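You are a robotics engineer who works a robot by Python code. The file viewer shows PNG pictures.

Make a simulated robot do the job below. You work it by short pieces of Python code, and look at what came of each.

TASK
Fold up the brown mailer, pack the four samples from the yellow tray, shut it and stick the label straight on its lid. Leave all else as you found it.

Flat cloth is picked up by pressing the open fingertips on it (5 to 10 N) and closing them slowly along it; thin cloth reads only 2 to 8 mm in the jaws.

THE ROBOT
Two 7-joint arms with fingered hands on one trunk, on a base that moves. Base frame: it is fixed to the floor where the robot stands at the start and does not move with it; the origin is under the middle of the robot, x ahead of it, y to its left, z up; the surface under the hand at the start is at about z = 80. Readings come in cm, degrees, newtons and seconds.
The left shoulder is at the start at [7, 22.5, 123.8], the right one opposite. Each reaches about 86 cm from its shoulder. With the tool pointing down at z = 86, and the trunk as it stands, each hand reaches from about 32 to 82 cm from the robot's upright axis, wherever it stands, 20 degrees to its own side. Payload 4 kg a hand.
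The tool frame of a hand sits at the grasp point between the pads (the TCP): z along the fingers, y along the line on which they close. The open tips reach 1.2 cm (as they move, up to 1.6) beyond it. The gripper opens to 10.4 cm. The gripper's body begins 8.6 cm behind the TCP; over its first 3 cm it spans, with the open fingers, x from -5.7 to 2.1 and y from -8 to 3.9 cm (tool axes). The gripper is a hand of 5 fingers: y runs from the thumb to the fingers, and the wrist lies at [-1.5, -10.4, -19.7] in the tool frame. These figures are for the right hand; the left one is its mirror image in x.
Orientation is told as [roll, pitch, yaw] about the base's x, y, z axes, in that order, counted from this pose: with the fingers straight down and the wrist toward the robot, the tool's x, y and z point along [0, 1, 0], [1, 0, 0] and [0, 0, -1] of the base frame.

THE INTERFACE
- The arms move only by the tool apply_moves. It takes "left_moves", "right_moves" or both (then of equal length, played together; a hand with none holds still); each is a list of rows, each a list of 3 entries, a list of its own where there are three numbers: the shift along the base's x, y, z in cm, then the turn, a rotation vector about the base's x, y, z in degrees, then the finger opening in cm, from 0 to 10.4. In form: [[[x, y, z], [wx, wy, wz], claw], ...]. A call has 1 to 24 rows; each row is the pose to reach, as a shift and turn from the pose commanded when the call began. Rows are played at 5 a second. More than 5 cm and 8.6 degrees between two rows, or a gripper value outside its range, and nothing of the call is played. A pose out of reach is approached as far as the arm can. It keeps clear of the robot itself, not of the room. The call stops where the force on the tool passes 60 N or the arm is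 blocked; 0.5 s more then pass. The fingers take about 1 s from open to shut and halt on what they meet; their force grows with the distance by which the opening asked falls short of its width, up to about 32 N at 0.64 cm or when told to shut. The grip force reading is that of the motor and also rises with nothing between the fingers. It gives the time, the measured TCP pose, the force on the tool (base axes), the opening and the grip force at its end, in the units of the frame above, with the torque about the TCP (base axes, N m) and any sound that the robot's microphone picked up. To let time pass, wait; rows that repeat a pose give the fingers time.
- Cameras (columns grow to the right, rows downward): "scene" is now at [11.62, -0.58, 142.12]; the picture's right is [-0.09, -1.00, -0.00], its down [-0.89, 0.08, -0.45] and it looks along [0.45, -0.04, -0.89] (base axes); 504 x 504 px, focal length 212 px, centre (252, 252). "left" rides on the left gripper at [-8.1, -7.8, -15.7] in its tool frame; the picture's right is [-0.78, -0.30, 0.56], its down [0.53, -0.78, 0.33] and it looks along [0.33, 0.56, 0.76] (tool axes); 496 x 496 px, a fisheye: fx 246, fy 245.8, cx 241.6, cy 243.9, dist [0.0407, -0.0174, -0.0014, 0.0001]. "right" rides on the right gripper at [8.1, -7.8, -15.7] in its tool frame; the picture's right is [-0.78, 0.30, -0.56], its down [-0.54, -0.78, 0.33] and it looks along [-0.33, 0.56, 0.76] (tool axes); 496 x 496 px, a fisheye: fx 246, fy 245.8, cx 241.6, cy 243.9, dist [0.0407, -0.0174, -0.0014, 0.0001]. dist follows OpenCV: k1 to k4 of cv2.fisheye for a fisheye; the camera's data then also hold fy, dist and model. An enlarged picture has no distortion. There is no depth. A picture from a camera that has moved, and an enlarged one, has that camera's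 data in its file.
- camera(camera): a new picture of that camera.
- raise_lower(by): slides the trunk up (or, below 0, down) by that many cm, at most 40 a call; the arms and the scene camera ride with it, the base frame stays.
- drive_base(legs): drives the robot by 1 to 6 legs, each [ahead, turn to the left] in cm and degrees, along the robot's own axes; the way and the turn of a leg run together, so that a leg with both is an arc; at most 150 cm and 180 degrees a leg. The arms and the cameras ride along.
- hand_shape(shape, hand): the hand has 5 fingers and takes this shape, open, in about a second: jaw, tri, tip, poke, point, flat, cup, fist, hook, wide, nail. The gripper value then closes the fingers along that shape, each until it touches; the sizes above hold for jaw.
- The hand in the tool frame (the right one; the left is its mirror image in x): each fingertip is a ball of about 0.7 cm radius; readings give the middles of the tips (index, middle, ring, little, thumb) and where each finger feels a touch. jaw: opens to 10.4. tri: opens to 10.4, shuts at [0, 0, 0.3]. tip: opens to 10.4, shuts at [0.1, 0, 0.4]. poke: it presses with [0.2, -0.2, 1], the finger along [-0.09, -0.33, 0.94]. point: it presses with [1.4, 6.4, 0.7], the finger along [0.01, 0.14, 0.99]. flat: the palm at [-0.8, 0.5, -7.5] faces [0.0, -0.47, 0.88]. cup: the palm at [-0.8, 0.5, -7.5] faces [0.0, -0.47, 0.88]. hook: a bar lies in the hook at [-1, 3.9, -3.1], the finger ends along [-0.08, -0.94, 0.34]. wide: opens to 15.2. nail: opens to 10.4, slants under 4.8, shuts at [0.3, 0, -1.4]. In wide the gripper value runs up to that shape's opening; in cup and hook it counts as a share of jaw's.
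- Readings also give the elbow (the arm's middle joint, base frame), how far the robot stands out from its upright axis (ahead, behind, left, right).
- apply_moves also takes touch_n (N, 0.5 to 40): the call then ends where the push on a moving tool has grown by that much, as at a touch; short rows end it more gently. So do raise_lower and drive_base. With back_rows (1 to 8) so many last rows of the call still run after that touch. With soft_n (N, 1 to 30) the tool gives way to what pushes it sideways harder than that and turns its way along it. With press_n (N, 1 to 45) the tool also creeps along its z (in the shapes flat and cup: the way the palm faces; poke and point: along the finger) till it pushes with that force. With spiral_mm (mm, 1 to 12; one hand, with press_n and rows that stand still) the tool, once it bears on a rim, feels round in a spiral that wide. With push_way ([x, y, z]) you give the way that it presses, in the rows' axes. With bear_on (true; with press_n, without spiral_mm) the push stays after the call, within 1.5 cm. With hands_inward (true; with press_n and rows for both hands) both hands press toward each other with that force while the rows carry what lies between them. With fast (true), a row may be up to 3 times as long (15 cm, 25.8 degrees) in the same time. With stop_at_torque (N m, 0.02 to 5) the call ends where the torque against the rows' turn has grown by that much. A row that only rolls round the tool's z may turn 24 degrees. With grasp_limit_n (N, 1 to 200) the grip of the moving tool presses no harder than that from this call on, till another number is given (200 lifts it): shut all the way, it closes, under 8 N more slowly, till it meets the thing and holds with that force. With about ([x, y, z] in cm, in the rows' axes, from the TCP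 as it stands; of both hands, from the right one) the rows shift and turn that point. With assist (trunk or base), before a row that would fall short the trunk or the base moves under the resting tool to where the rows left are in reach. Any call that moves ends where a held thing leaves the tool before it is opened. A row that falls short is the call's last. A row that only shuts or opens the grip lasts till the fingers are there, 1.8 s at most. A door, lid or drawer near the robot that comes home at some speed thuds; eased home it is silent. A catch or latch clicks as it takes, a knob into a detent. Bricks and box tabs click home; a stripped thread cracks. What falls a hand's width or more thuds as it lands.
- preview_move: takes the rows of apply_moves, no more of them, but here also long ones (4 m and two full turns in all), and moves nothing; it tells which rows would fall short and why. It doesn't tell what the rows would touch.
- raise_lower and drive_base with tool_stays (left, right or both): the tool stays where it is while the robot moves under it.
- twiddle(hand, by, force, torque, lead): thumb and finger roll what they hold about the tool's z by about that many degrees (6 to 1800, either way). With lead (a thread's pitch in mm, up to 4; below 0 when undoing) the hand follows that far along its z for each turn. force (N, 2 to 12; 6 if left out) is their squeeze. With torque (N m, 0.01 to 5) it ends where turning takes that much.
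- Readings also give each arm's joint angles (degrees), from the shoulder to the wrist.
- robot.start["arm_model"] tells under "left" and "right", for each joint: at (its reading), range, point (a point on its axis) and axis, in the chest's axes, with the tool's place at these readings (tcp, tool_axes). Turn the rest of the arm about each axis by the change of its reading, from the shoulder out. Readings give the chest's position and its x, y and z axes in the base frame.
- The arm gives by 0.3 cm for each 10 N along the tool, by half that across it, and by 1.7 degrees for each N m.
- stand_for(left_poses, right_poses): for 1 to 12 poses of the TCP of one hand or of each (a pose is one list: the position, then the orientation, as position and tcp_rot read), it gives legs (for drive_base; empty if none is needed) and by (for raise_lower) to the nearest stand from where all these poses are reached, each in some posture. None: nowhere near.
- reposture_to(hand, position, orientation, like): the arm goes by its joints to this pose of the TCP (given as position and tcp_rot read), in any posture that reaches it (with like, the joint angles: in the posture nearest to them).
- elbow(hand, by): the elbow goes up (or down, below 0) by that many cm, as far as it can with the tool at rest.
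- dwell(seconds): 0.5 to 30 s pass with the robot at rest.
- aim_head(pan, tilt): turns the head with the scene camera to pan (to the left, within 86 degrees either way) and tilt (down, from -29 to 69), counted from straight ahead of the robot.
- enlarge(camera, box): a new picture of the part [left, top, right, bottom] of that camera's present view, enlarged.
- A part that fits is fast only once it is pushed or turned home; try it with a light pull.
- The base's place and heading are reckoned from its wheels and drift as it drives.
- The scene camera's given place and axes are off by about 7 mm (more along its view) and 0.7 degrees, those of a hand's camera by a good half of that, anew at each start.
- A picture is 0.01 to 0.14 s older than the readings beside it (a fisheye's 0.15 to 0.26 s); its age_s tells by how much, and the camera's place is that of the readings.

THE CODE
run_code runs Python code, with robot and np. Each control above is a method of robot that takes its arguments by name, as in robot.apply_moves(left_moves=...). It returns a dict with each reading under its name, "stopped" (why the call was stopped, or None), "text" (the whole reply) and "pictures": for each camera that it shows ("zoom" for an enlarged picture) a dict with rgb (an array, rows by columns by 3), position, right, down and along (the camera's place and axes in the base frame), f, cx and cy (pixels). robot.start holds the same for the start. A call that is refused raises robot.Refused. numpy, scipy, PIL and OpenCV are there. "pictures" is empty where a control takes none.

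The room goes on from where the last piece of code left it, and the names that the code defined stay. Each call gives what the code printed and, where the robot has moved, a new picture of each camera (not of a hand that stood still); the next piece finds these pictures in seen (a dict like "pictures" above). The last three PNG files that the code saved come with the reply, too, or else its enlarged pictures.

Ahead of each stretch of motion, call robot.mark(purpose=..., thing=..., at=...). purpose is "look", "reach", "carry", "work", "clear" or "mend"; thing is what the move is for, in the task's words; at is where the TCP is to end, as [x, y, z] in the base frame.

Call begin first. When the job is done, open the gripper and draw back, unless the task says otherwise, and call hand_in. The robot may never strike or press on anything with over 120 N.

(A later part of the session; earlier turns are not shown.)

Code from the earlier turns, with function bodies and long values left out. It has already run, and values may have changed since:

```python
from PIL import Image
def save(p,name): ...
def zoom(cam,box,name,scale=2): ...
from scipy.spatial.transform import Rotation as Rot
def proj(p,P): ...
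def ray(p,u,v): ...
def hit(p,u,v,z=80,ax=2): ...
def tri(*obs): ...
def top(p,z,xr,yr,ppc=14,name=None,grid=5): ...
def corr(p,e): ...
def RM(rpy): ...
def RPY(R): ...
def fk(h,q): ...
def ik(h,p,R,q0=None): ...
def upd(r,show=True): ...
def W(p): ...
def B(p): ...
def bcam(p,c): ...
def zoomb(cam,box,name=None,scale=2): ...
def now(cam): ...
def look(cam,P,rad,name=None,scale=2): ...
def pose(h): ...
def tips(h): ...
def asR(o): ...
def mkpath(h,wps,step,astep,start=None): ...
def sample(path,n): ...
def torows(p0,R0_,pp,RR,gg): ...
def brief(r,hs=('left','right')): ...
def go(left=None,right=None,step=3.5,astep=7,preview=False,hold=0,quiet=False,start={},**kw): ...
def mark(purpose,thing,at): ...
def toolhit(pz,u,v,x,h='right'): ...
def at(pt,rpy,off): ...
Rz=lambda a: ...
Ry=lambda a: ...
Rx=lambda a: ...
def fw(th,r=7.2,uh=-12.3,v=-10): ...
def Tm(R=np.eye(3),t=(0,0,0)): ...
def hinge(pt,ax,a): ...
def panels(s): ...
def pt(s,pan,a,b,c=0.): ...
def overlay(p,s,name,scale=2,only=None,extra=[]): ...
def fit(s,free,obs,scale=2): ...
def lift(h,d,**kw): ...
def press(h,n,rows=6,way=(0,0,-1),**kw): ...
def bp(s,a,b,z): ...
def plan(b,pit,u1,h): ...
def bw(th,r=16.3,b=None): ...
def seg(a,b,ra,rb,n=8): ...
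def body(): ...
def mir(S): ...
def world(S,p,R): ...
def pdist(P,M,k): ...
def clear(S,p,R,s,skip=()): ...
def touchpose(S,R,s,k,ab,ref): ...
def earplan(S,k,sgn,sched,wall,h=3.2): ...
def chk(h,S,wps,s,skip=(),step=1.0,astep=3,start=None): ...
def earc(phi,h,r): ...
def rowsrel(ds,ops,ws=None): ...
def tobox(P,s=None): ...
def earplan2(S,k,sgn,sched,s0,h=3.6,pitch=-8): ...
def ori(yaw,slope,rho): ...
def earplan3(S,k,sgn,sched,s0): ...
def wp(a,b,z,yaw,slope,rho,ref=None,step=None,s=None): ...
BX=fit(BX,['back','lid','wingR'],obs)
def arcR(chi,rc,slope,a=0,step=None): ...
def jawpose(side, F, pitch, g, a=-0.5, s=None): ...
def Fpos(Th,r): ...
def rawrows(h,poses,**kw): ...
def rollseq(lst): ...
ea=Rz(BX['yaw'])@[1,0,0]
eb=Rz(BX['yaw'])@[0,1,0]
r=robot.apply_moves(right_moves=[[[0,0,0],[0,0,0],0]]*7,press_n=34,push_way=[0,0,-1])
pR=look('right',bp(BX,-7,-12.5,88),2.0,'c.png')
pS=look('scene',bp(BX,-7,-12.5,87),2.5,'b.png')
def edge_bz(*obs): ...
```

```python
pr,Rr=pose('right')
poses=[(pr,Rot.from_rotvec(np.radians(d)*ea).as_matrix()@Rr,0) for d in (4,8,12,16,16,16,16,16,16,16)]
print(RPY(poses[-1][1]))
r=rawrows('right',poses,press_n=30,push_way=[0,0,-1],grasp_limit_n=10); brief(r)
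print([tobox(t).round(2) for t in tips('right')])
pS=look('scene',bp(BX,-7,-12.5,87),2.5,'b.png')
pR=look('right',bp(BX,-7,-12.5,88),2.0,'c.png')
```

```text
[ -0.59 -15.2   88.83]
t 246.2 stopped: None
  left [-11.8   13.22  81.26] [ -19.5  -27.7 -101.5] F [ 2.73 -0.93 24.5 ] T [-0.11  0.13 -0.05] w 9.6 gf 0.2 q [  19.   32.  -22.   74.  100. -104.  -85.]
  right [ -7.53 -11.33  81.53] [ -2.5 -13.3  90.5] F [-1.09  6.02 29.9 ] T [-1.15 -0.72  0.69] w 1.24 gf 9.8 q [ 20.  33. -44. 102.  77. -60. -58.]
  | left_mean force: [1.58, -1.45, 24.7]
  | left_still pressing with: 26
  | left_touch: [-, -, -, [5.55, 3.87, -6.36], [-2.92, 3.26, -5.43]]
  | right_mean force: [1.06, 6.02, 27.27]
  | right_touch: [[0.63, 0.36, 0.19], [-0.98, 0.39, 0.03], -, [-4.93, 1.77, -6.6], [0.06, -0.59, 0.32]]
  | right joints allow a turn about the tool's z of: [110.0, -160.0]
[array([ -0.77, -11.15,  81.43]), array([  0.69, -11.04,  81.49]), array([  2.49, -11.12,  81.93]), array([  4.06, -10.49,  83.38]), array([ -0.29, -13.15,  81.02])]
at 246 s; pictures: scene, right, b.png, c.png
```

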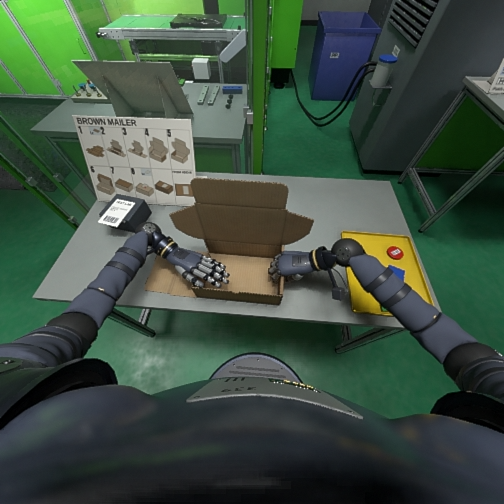

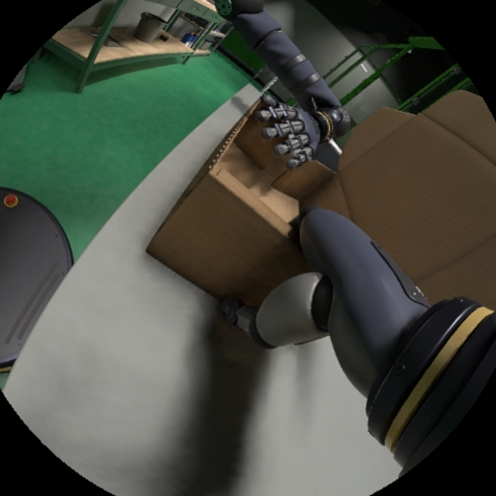

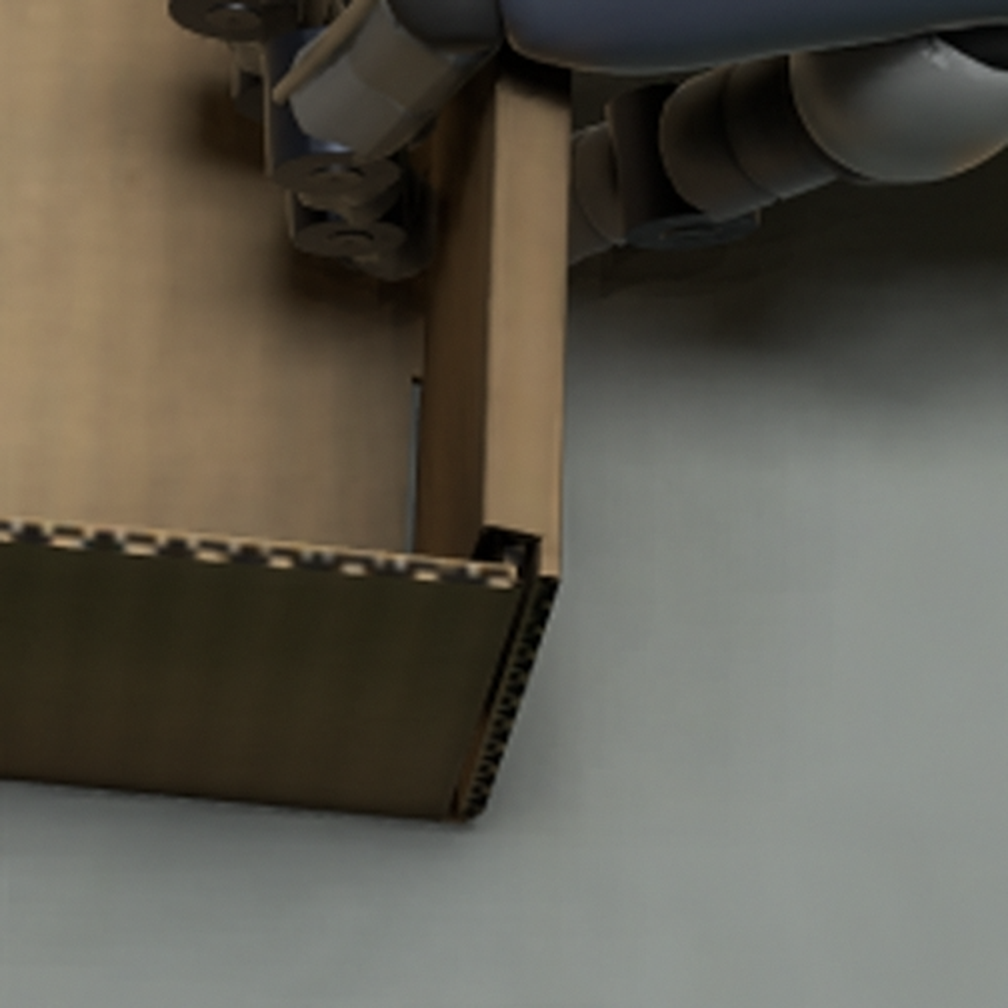

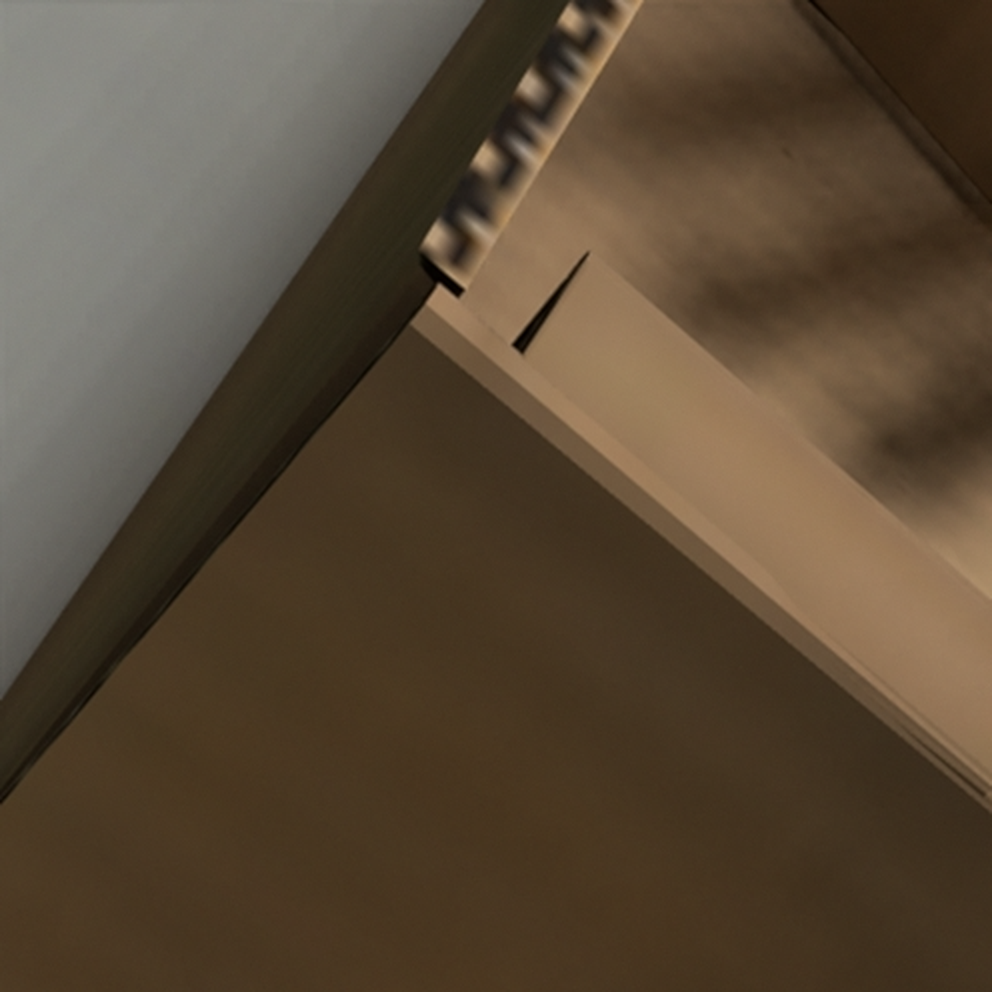

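```python
r=robot.apply_moves(right_moves=[[[0,0,0],[0,0,0],0]]*2,press_n=30,push_way=[0,0,-1],grasp_limit_n=24,bear_on=True); upd(r,False); brief(r,['right'])
pl,Rl=pose('left')
w=[(pl+[0,0,3.0],None,None,1.5),(pl+[1.0,0.5,11.0],[-8,-22,-96])]
mark('clear','left ears of the mailer',w[-1][0])
r=go(w,None)
pL=look('left',bp(BX,-3,-12.1,81),6,'a.png')
pS=look('scene',[-7,0,86],20,'b.png')
```

```text
t 247.2 stopped: None
  right [ -7.53 -11.37  81.5 ] [ -2.6 -13.   90.7] F [-1.2   5.27 29.  ] T [-1.28 -0.75  0.86] w 1.15 gf 23.9 q [ 20.  33. -44. 102.  77. -60. -58.]
  | left_mean force: [1.83, -1.53, 24.82]
  | left_still pressing with: 26
  | left_touch: [-, -, -, [5.62, 3.95, -6.52], [-2.92, 3.33, -5.44]]
  | right_mean force: [-0.04, 5.82, 29.18]
  | right_still pressing with: 30
  | right_touch: [[0.57, 0.52, 0.09], [-1.06, 0.34, 0.05], [-2.83, 0.42, -0.1], [-4.92, 1.88, -6.61], [0.12, -0.49, 0.2]]
  | right joints allow a turn about the tool's z of: [110.0, -160.0]
t 249.4 stopped: None
  left [-10.91  13.63  91.21] [ -8.1 -21.6 -95.7] F [ 0.17  0.15 -0.2 ] T [-0.01  0.01 -0.01] w 9.6 gf 0.1 q [ 12.  44. -14. 102. 105. -91. -69.]
  right [ -7.64 -11.59  81.33] [ -1.6 -14.7  89.8] F [-1.37 -3.78 29.7 ] T [-0.23 -0.43  0.34] w 1.19 gf 24.4 q [ 20.  34. -43. 101.  79. -59. -59.]
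  | right_still pressing with: 30
  | right_touch: [[0.6, 0.7, 0.2], [-1.07, 0.64, 0.2], [-2.78, 0.56, 0.02], [-4.82, 1.61, -6.97], [0.07, -0.36, 0.15]]
  | left joints allow a turn about the tool's z of: [130.0, -200.0]
at 249 s; pictures: scene, left, a.png, b.png
```

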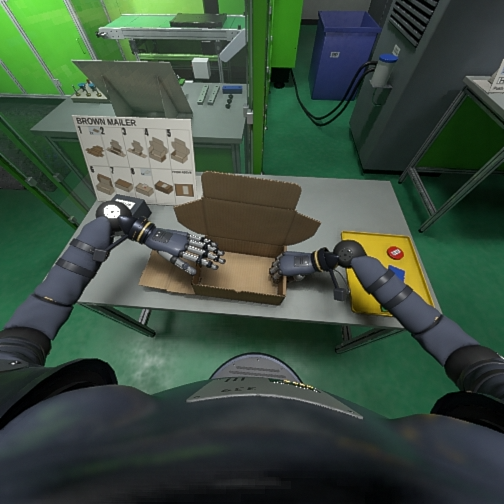

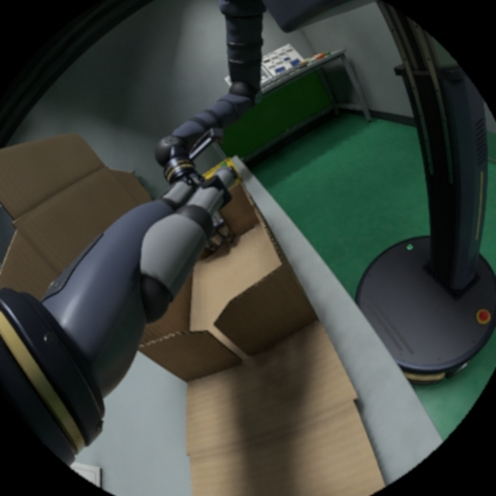

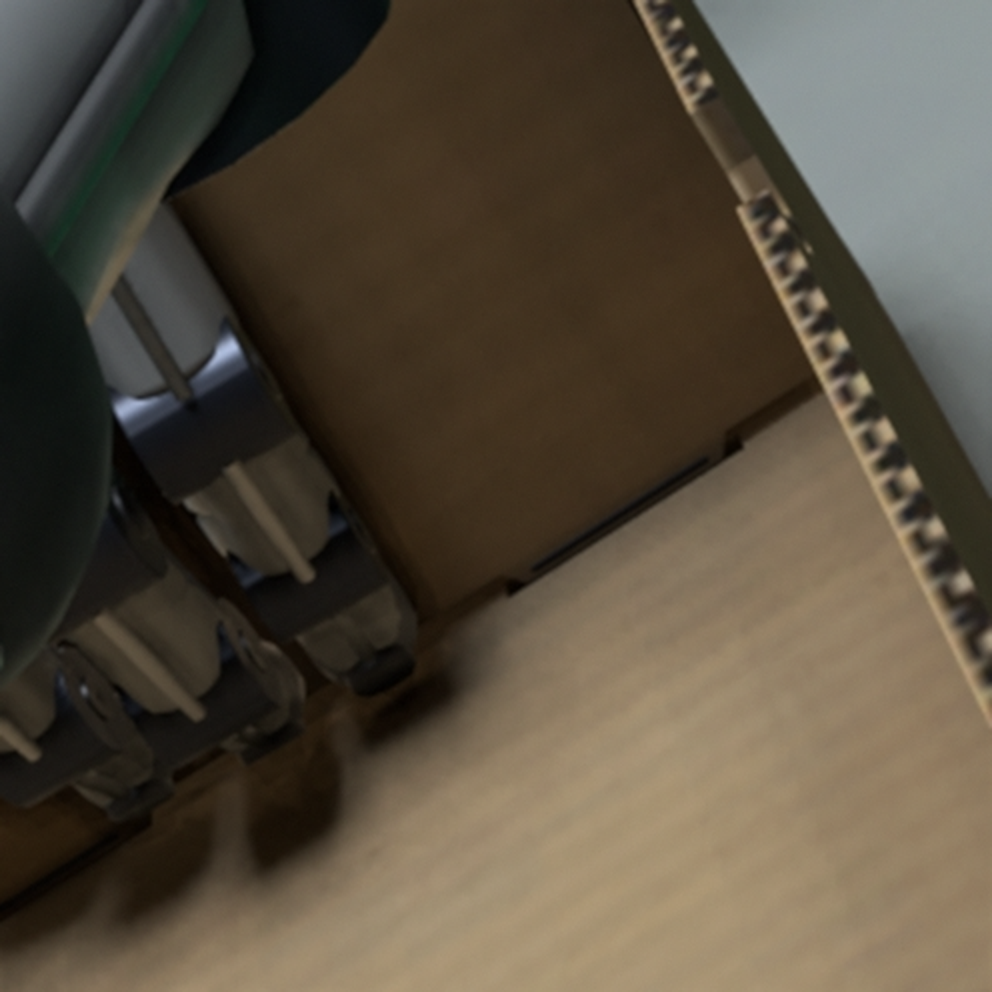

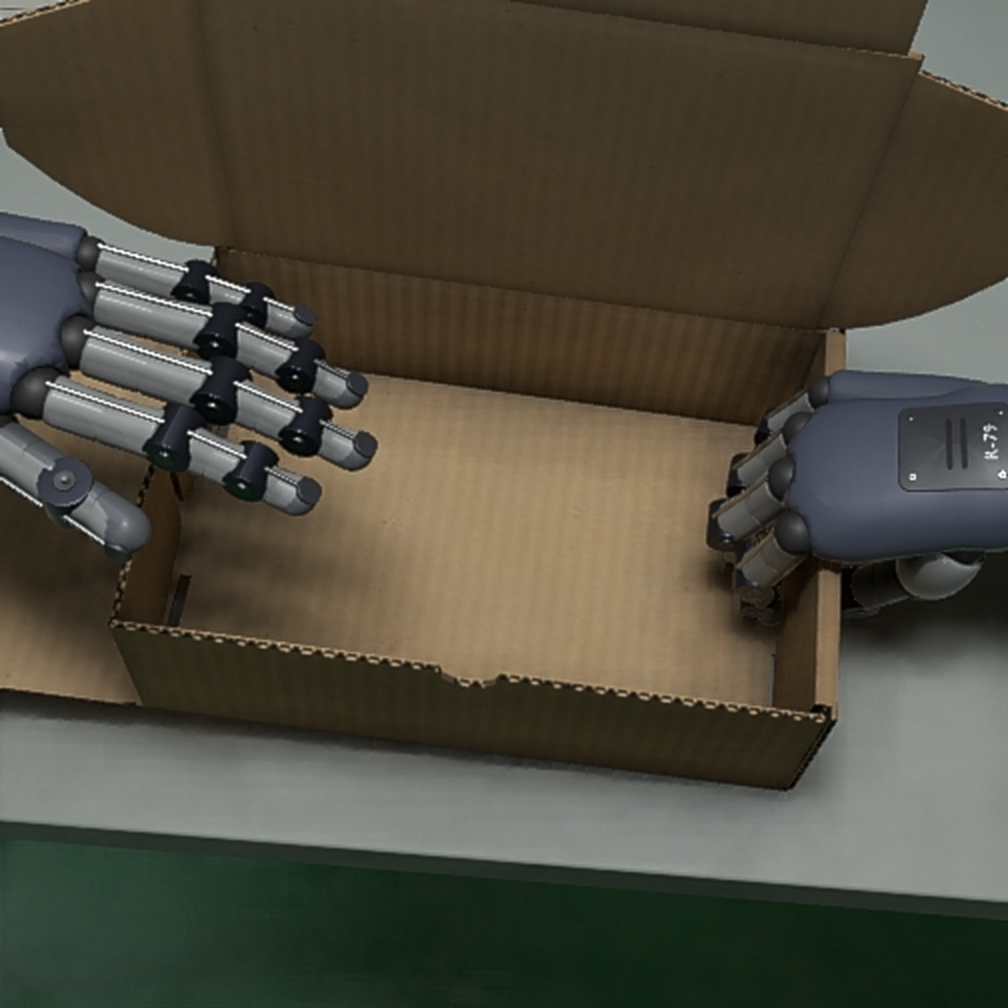

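```python
pZ=look('left',bp(BX,-4.3,-12.1,80.5),2,'a.png')
s=dict(BX); s['roll']=4; s['z']=0.9
obs=[(pS,'floor',-8.2,-12.85,790,788),(pS,'front',-16.5,12.6,113,624),(pS,'front',-16.5,-12.6,826,716),(pS,'back',16.5,-12.6,833,329),(pS,'back',16.5,12.6,214,248),(pS,'lid',32.65,-11.8,922,56),(pS,'sideL',-8.28,12.85,141,704)]
s=fit(s,['x','y','z','roll','yaw','front','back','lid'],obs); overlay(pS,s,'b.png'); print(pt(s,'inL',0,29.95))
im=Image.open('a.png'); im=im.point(lambda v:int(255*(v/255)**0.55)); im.save('a.png')
```

```text
{'x': -6.87, 'y': 0.77, 'z': 1.07, 'roll': 5.31, 'yaw': -1.19, 'front': 88.97, 'back': 90.93, 'lid': -0.04} res cm [0.11 0.02 0.05 0.09 0.06 0.04 0.08]
[-6.25 30.59 83.94]
at 249 s; pictures: b.png, a.png
```

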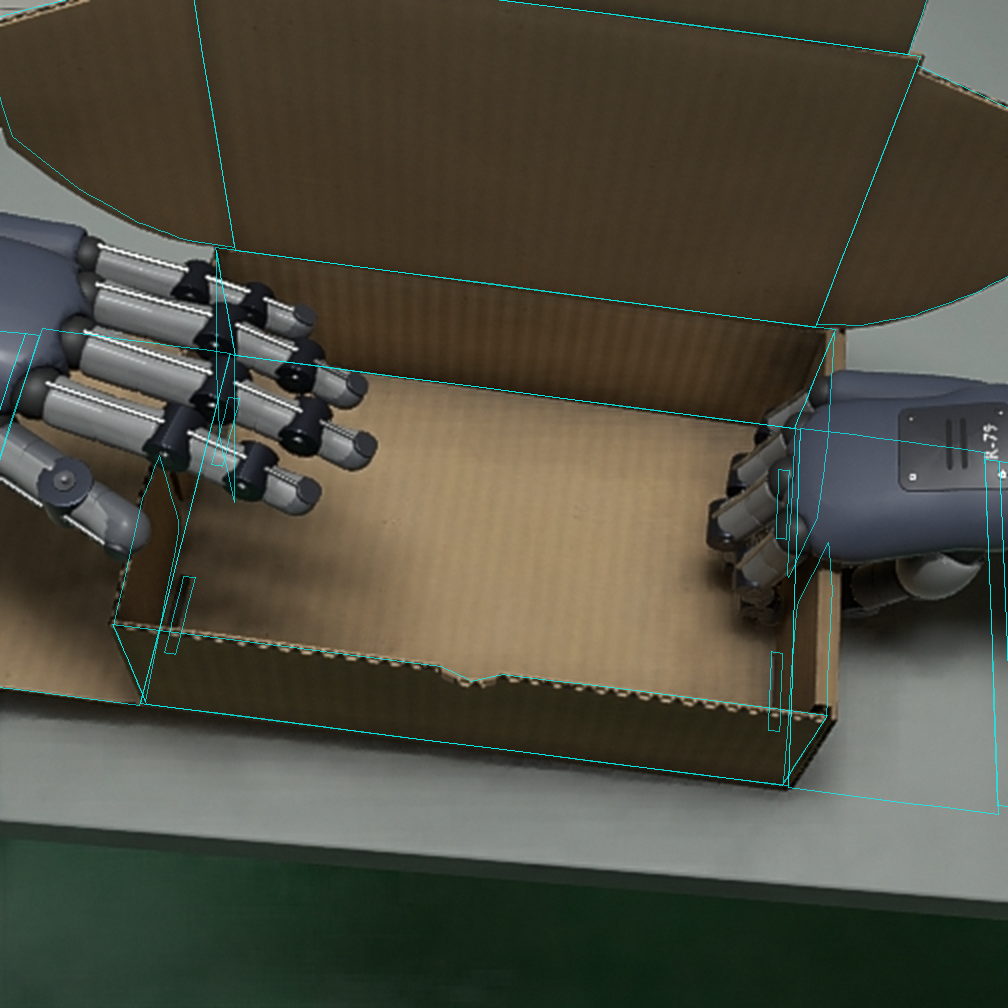

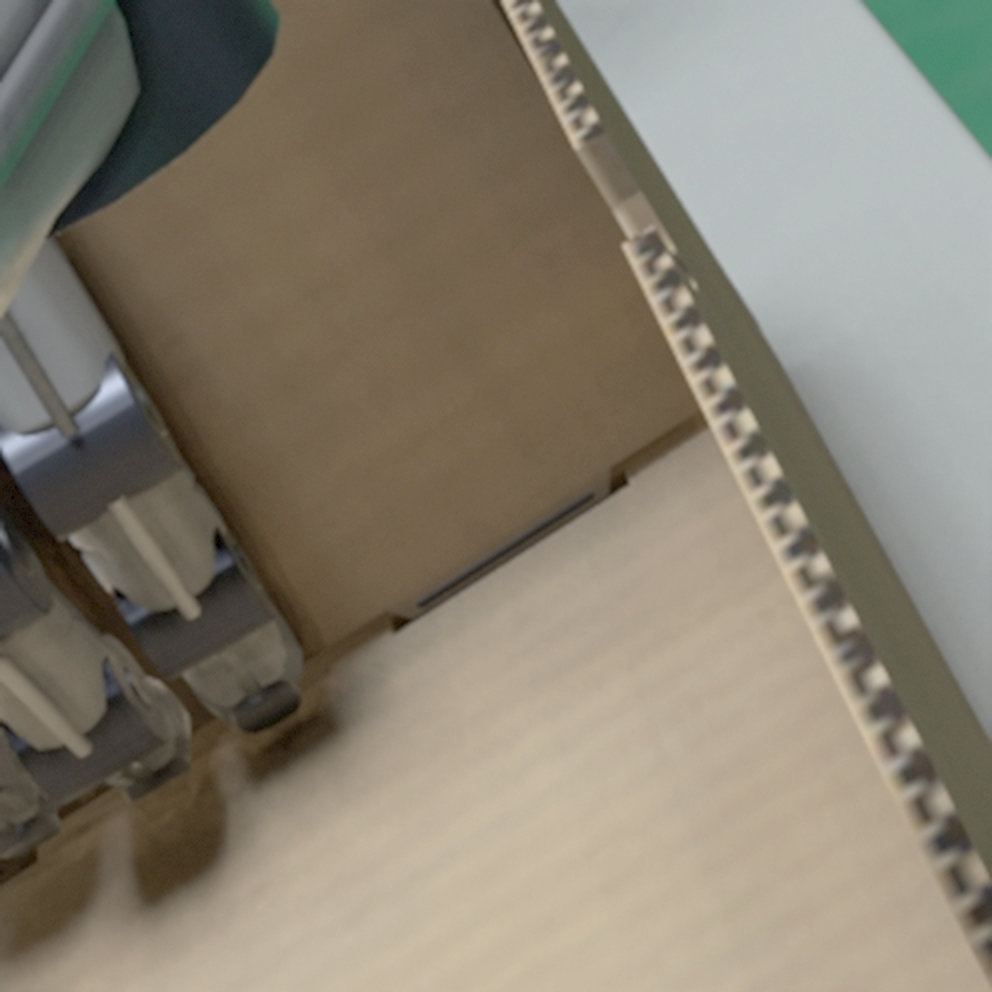

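```python
BX.update(x=-6.87,y=0.9,yaw=-1.19,front=89,back=90.5,lid=0.5,sideR=90,spR=68,inR=112,beR=90,feR=90,feL=92,beL=95)
pr,Rr=pose('right')
mark('work','right inner wall of the mailer',pr+[0,0,1])
R8=Rot.from_rotvec(np.radians(-4)*ea).as_matrix()@Rr
poses=[(pr+[0,0,0.5]+0.1*eb,Rr,0),(pr+[0,0,1.0]+0.2*eb,Rr,0),(pr+[0,0,1.4]+0.3*eb,R8,0),(pr+[0,0,1.6]+0.3*eb,R8,1.6),(pr+[0,0,1.8]+0.3*eb,R8,2.3),(pr+[0,0,2.0]+0.3*eb,R8,3.0),(pr+[0,0,2.0]+0.3*eb,R8,3.0)]
r=rawrows('right',poses); brief(r,['right'])
print([tobox(t).round(2) for t in tips('right')])
pZ=look('left',bp(BX,-4.3,-12.1,80.5),2,'a.png'); im=Image.open('a.png'); im=im.point(lambda v:int(255*(v/255)**0.55)); im.save('a.png')
pS=look('scene',[-7,-6,85],14); overlay(pS,BX,'b.png')
```

```text
t 252.1 stopped: None
  right [ -7.66 -11.38  81.83] [ -0.1 -10.8  88.6] F [-0.11  0.8  -0.6 ] T [ 0.    0.02 -0.02] w 3.14 gf 0.1 q [ 22.  34. -44. 103.  75. -62. -52.]
  | right_touch: [[0.71, 1.74, 0.55], -, -, -, -]
  | right joints allow a turn about the tool's z of: [120.0, -170.0]
[array([-1.1 , -9.98, 81.82]), array([  0.55, -10.05,  81.84]), array([  2.26, -10.18,  82.11]), array([  3.7 , -10.05,  83.44]), array([ -0.56, -14.51,  81.1 ])]
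at 252 s; pictures: scene, right, a.png, b.png
```

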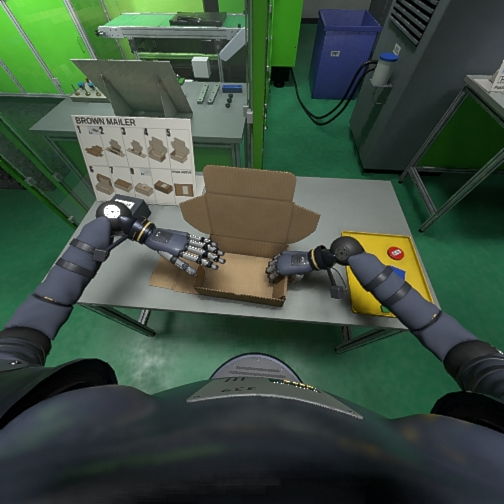

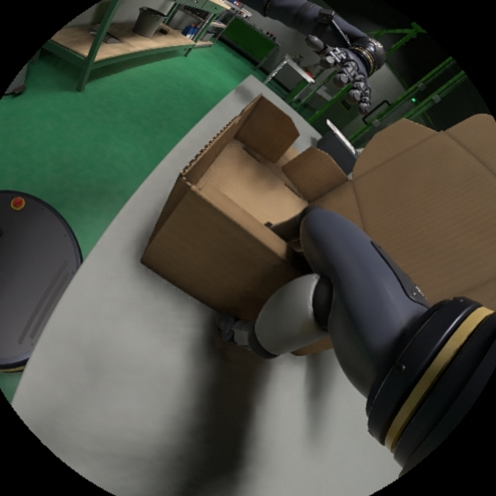

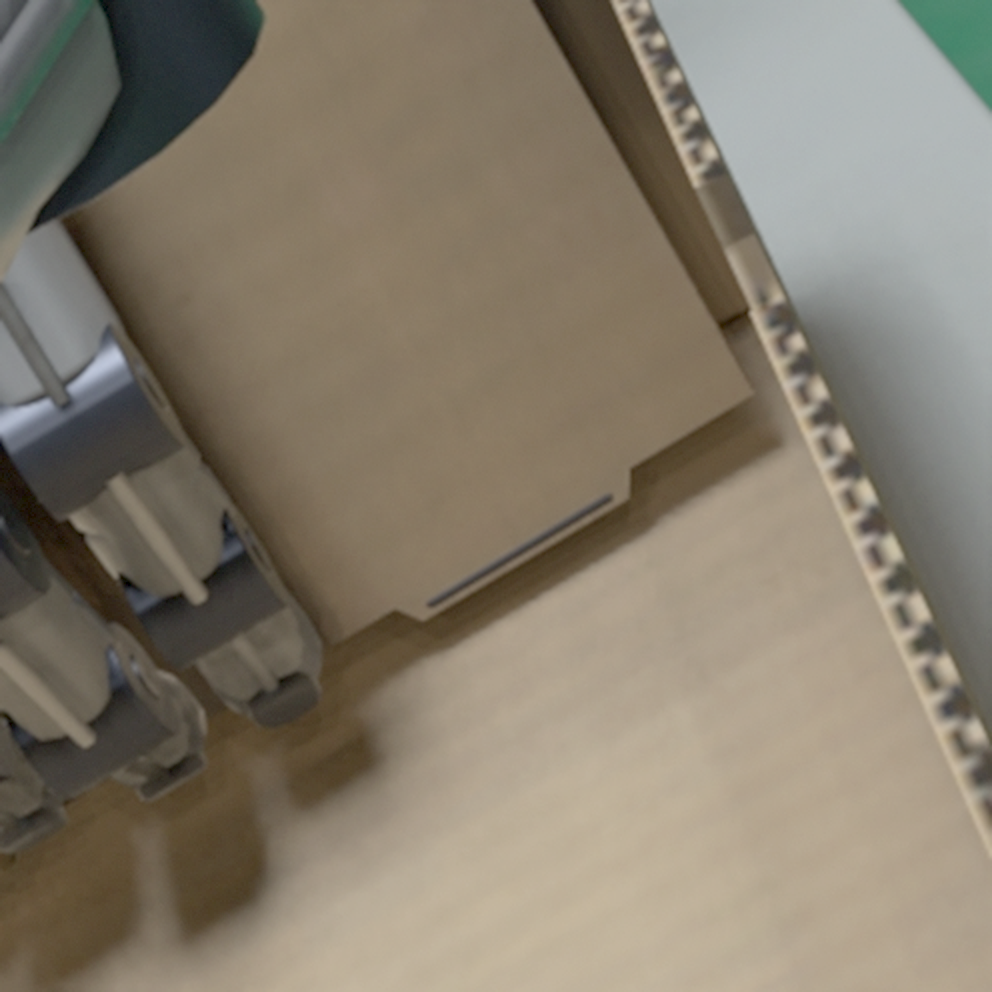

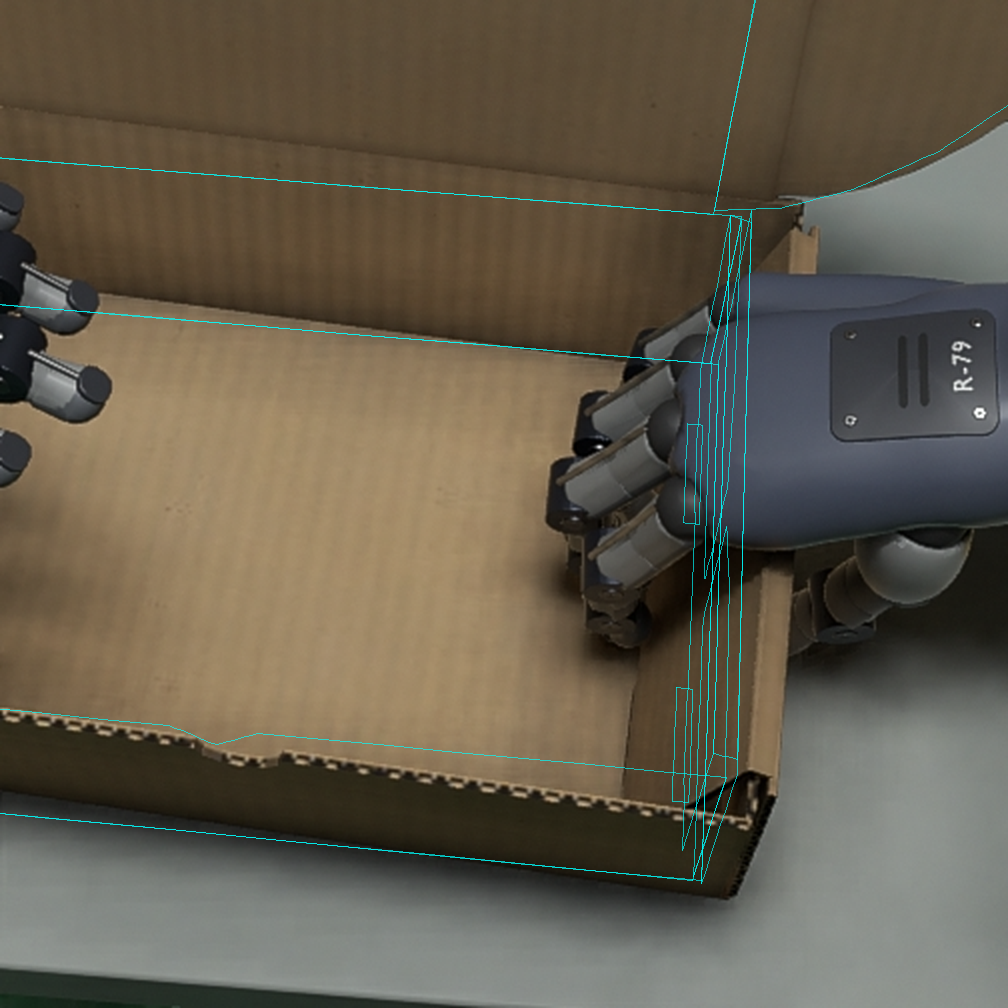

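```python
pS2=look('scene',[-7,0,88],26,'a.png')
pR=look('right',bp(BX,-6,-13,86),5,'c.png')
```

```text
at 252 s; pictures: a.png, c.png
```

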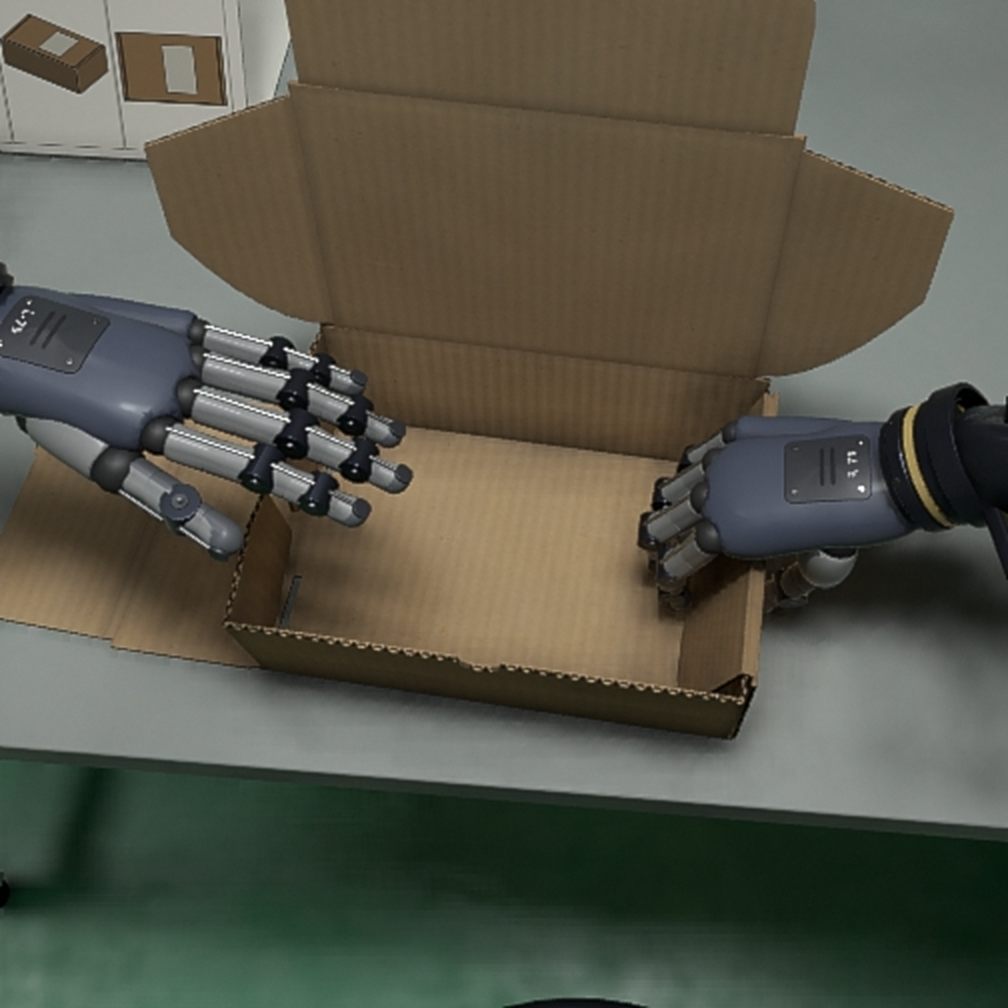

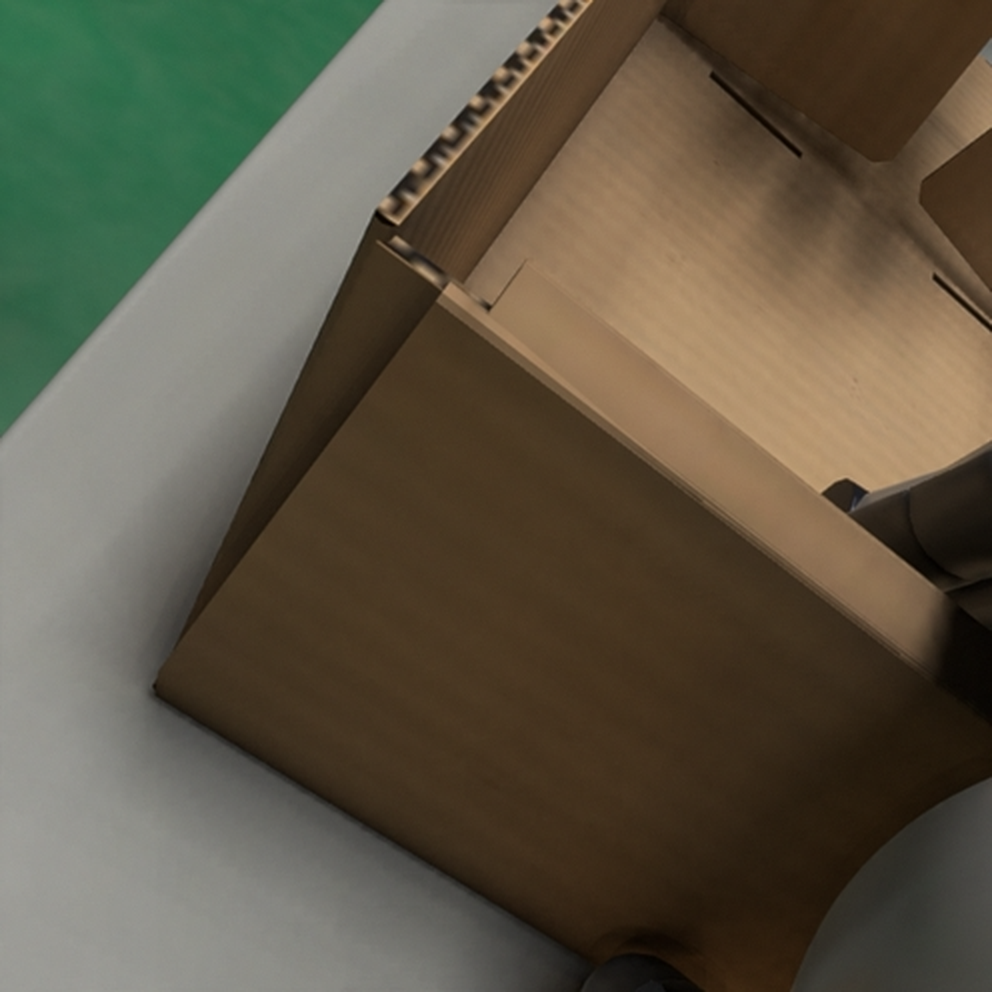

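```python
s=dict(BX); s.update(roll=4,z=0.9,front=82,back=82)
obs=[(pS2,'floor',-8.2,-12.85,732,738),(pS2,'front',-16.5,12.6,227,624),(pS2,'front',-16.5,-12.6,746,700),(pS2,'back',16.5,-12.6,768,380),(pS2,'back',16.5,12.6,319,325),(pS2,'lid',32.65,-11.8,805,137),(pS2,'lid',32.65,11.8,289,83),(pS2,'sideL',-8.28,12.85,263,667),(pS2,'sideL',-8.28,21.25,112,648),(pS2,'sideR',-8.28,-21.25,756,683),(pS2,'sideR',8.28,-21.25,777,396),(pS2,'wingL',29.25,19.1,146,146),(pS2,'wingR',29.25,-19.1,953,212)]
s=fit(s,['x','y','z','roll','pitch','yaw','front','back','lid','sideR','wingL'],obs); overlay(pS2,s,'b.png')
print(pt(s,'floor',0,12.85),pt(s,'floor',0,-12.85))
```

```text
{'x': -6.46, 'y': -0.3, 'z': -0.18, 'roll': 0.3, 'pitch': -0.3, 'yaw': -4.0, 'front': 84.29, 'back': 83.4, 'lid': -1.16, 'sideR': 88.69, 'wingL': 12.12} res cm [0.06 0.08 0.04 0.05 0.07 0.03 0.05 0.18 0.09 0.07 0.18 0.01 0.13]
[-5.56 12.52 79.99] [ -7.36 -13.12  79.85]
at 252 s; pictures: b.png
```

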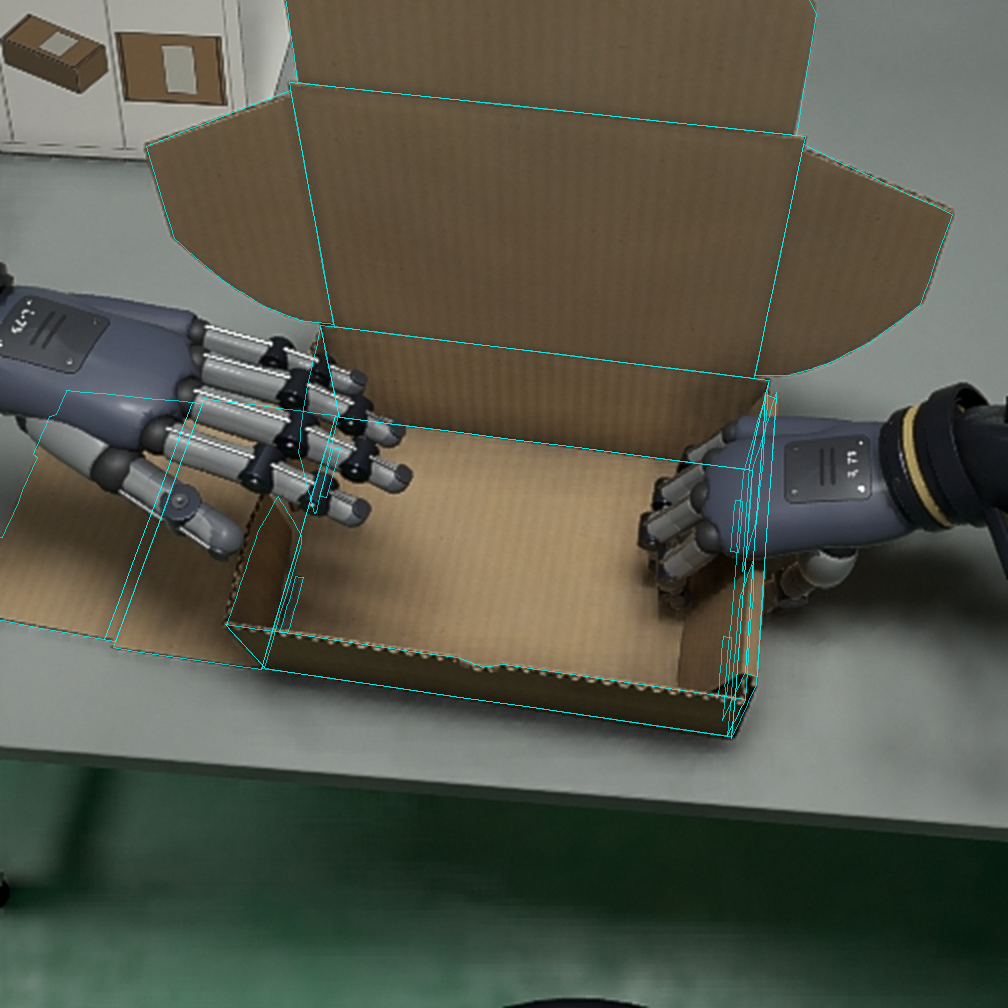

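```python
BX.update(x=-6.4,y=-0.3,yaw=-4.0,front=84.3,back=83.4,lid=-1,wingL=12)
ea=Rz(BX['yaw'])@[1,0,0]; eb=Rz(BX['yaw'])@[0,1,0]
def rv(axis,deg): return Rot.from_rotvec(np.radians(deg)*np.asarray(axis,float)).as_matrix()
pr,Rr=pose('right'); c0=tobox(pr); print(c0)
poses=[]
for f,g in zip([0.2,0.4,0.6,0.8,1,1,1,1],[3,3,3,2.6,2.0,1.2,0,0]):
    b=c0[1]+(-12.35-c0[1])*(3-max(g,0.8))/2.2
    poses.append((bp(BX,c0[0]+(2.0-c0[0])*f,b,c0[2]+(83.3-c0[2])*min(1,1.6*f)),rv(eb,-28*f)@RM([0,-10.8+2.8*f,88.6-2.2*f]),g))
mark('mend','right inner wall of the mailer',poses[-1][0])
r=rawrows('right',poses,grasp_limit_n=8); brief(r,['right'])
r=robot.apply_moves(right_moves=[[[0,0,0],[0,0,0],0]]*10,press_n=42,push_way=[0,0,-1]); upd(r,False); brief(r,['right'])
print([tobox(t).round(2) for t in tips('right')])
pZ=look('left',bp(BX,-4.3,-12.1,80.5),2,'a.png'); im=Image.open('a.png'); im=im.point(lambda v:int(255*(v/255)**0.55)); im.save('a.png')
pS=look('scene',[-7,-8,85],12); overlay(pS,BX,'b.png')
```

```text
[ -0.48 -11.14  81.83]
t 254.9 stopped: None
  right [ -5.33 -12.86  83.16] [-27.8  -6.3  89.9] F [ 1.26  0.33 -1.6 ] T [-0.15  0.05  0.  ] w 1.74 gf 7.8 q [ 13.  38. -44. 117.  47. -47. -51.]
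  | right_touch: [[0.61, 0.74, 0.26], [-1.12, 0.81, 0.35], [-2.69, 0.91, -0.12], [-4.28, 0.96, -1.26], [0.12, -0.87, 0.3]]
  | right joints allow a turn about the tool's z of: [70.0, -230.0]
t 257.4 stopped: None
  right [ -5.43 -12.69  81.81] [-26.6  -7.1  89.2] F [-1.1  -4.02 40.8 ] T [-0.47  1.64 -0.13] w 1.58 gf 8.1 q [ 13.  37. -45. 114.  49. -45. -52.]
  | left_mean force: [0.2, 0.23, -0.06]
  | right_mean force: [-0.43, -2.19, 24.99]
  | right_touch: [[0.55, 0.52, 0.35], [-1.09, 0.63, 0.26], -, [-4.26, 0.71, -1.15], [-0.12, -1.04, 0.33]]
  | right joints allow a turn about the tool's z of: [70.0, -230.0]
[array([  1.35, -11.24,  81.43]), array([  2.87, -11.07,  82.16]), array([  4.1 , -11.04,  83.24]), array([  4.99, -11.18,  84.9 ]), array([  2.25, -13.76,  81.61])]
at 257 s; pictures: scene, right, a.png, b.png
```

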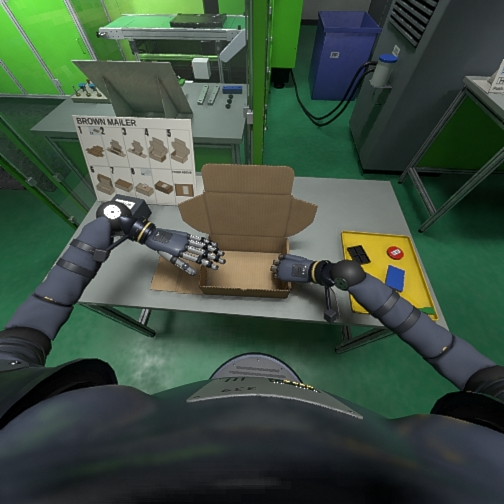

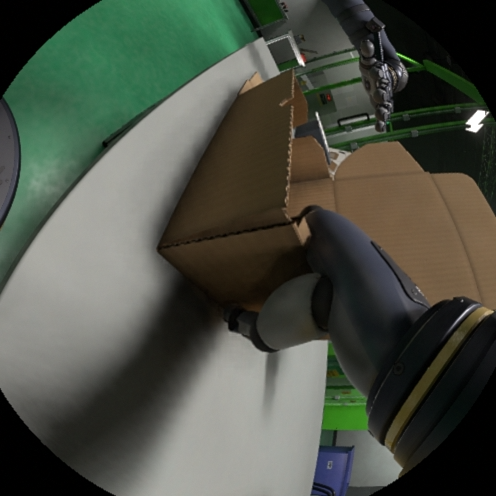

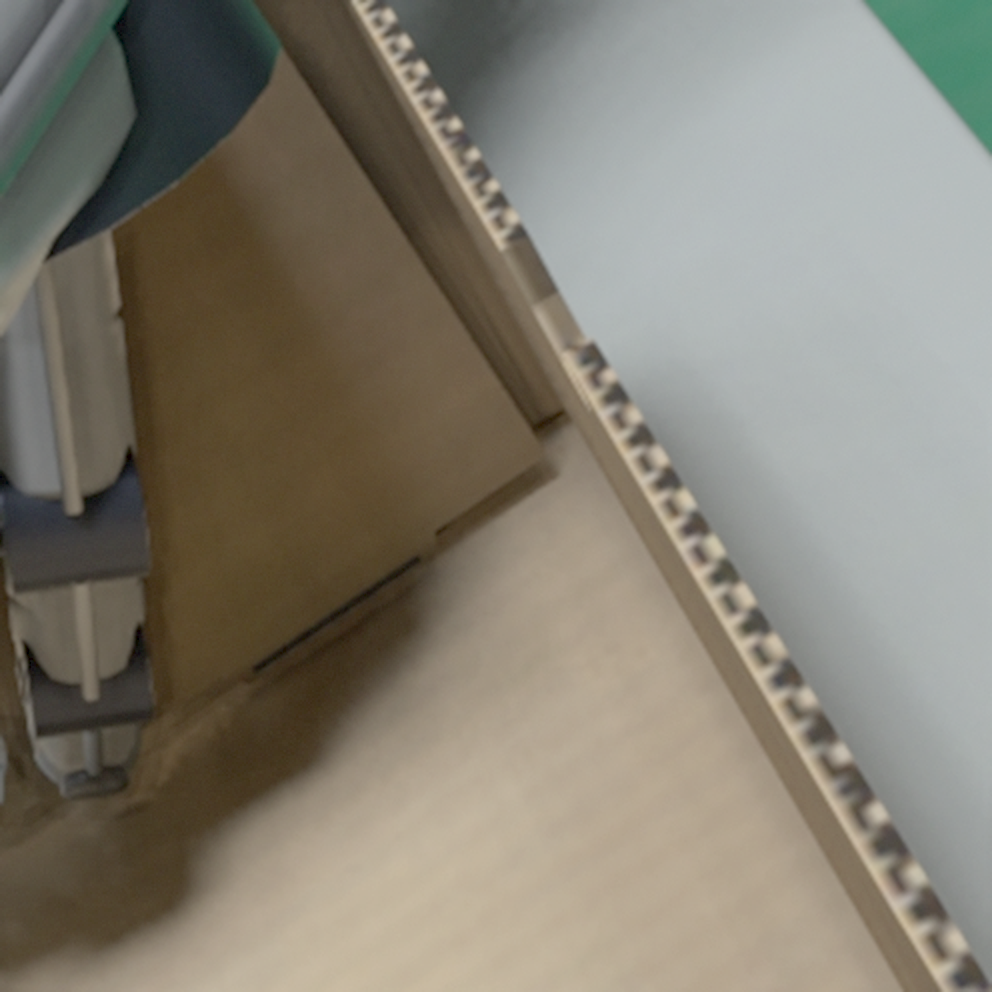

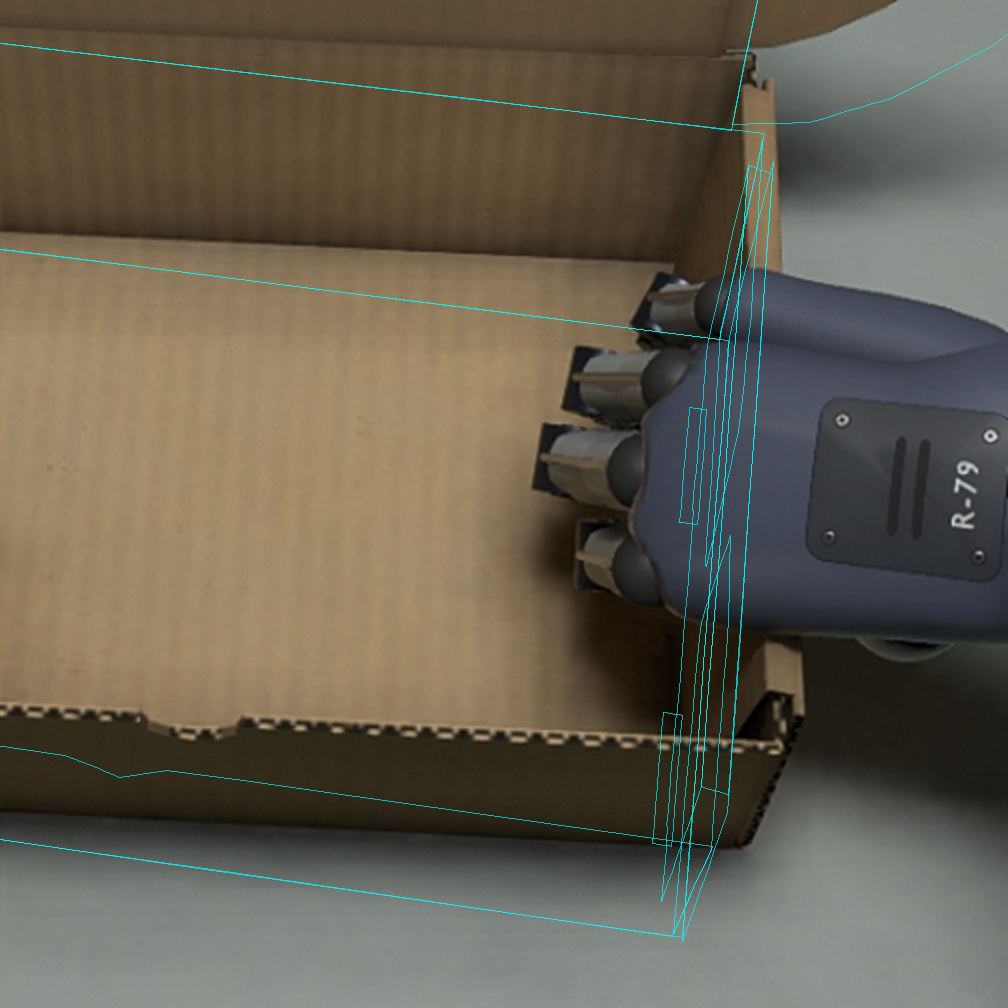

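```python
pr,Rr=pose('right')
poses=[(pr+[0,-0.3*f,0],Rz(1.5*f)@Rr,0) for f in (0.3,0.6,1,1,1,1,1,1)]
r=rawrows('right',poses,press_n=32,push_way=[0,0,-1],grasp_limit_n=26); brief(r,['right'])
pZ=look('left',[-7.5,-12.5,80.5],2,'a.png'); im=Image.open('a.png'); im=im.point(lambda v:int(255*(v/255)**0.55)); im.save('a.png')
pS=look('scene',[-5,-2,88],24,'b.png')
pR=look('right',[-11.5,-13,86],3,'c.png')
```

```text
t 259.1 stopped: None
  right [ -5.34 -13.05  81.7 ] [-26.8  -6.9  91.1] F [ 1.23 -2.67 32.3 ] T [-0.3   1.41 -0.06] w 1.01 gf 25.6 q [ 14.  39. -46. 113.  52. -44. -55.]
  | left_mean force: [0.15, 0.13, 0.14]
  | right_mean force: [-0.93, -3.15, 30.76]
  | right_touch: [[0.61, 0.45, 0.19], [-1.12, 0.53, 0.2], [-2.75, 0.47, -0.04], [-4.24, 0.57, -1.25], [-0.12, -0.58, 0.03]]
  | right joints allow a turn about the tool's z of: [70.0, -230.0]
at 259 s; pictures: scene, right, a.png, b.png, c.png
```

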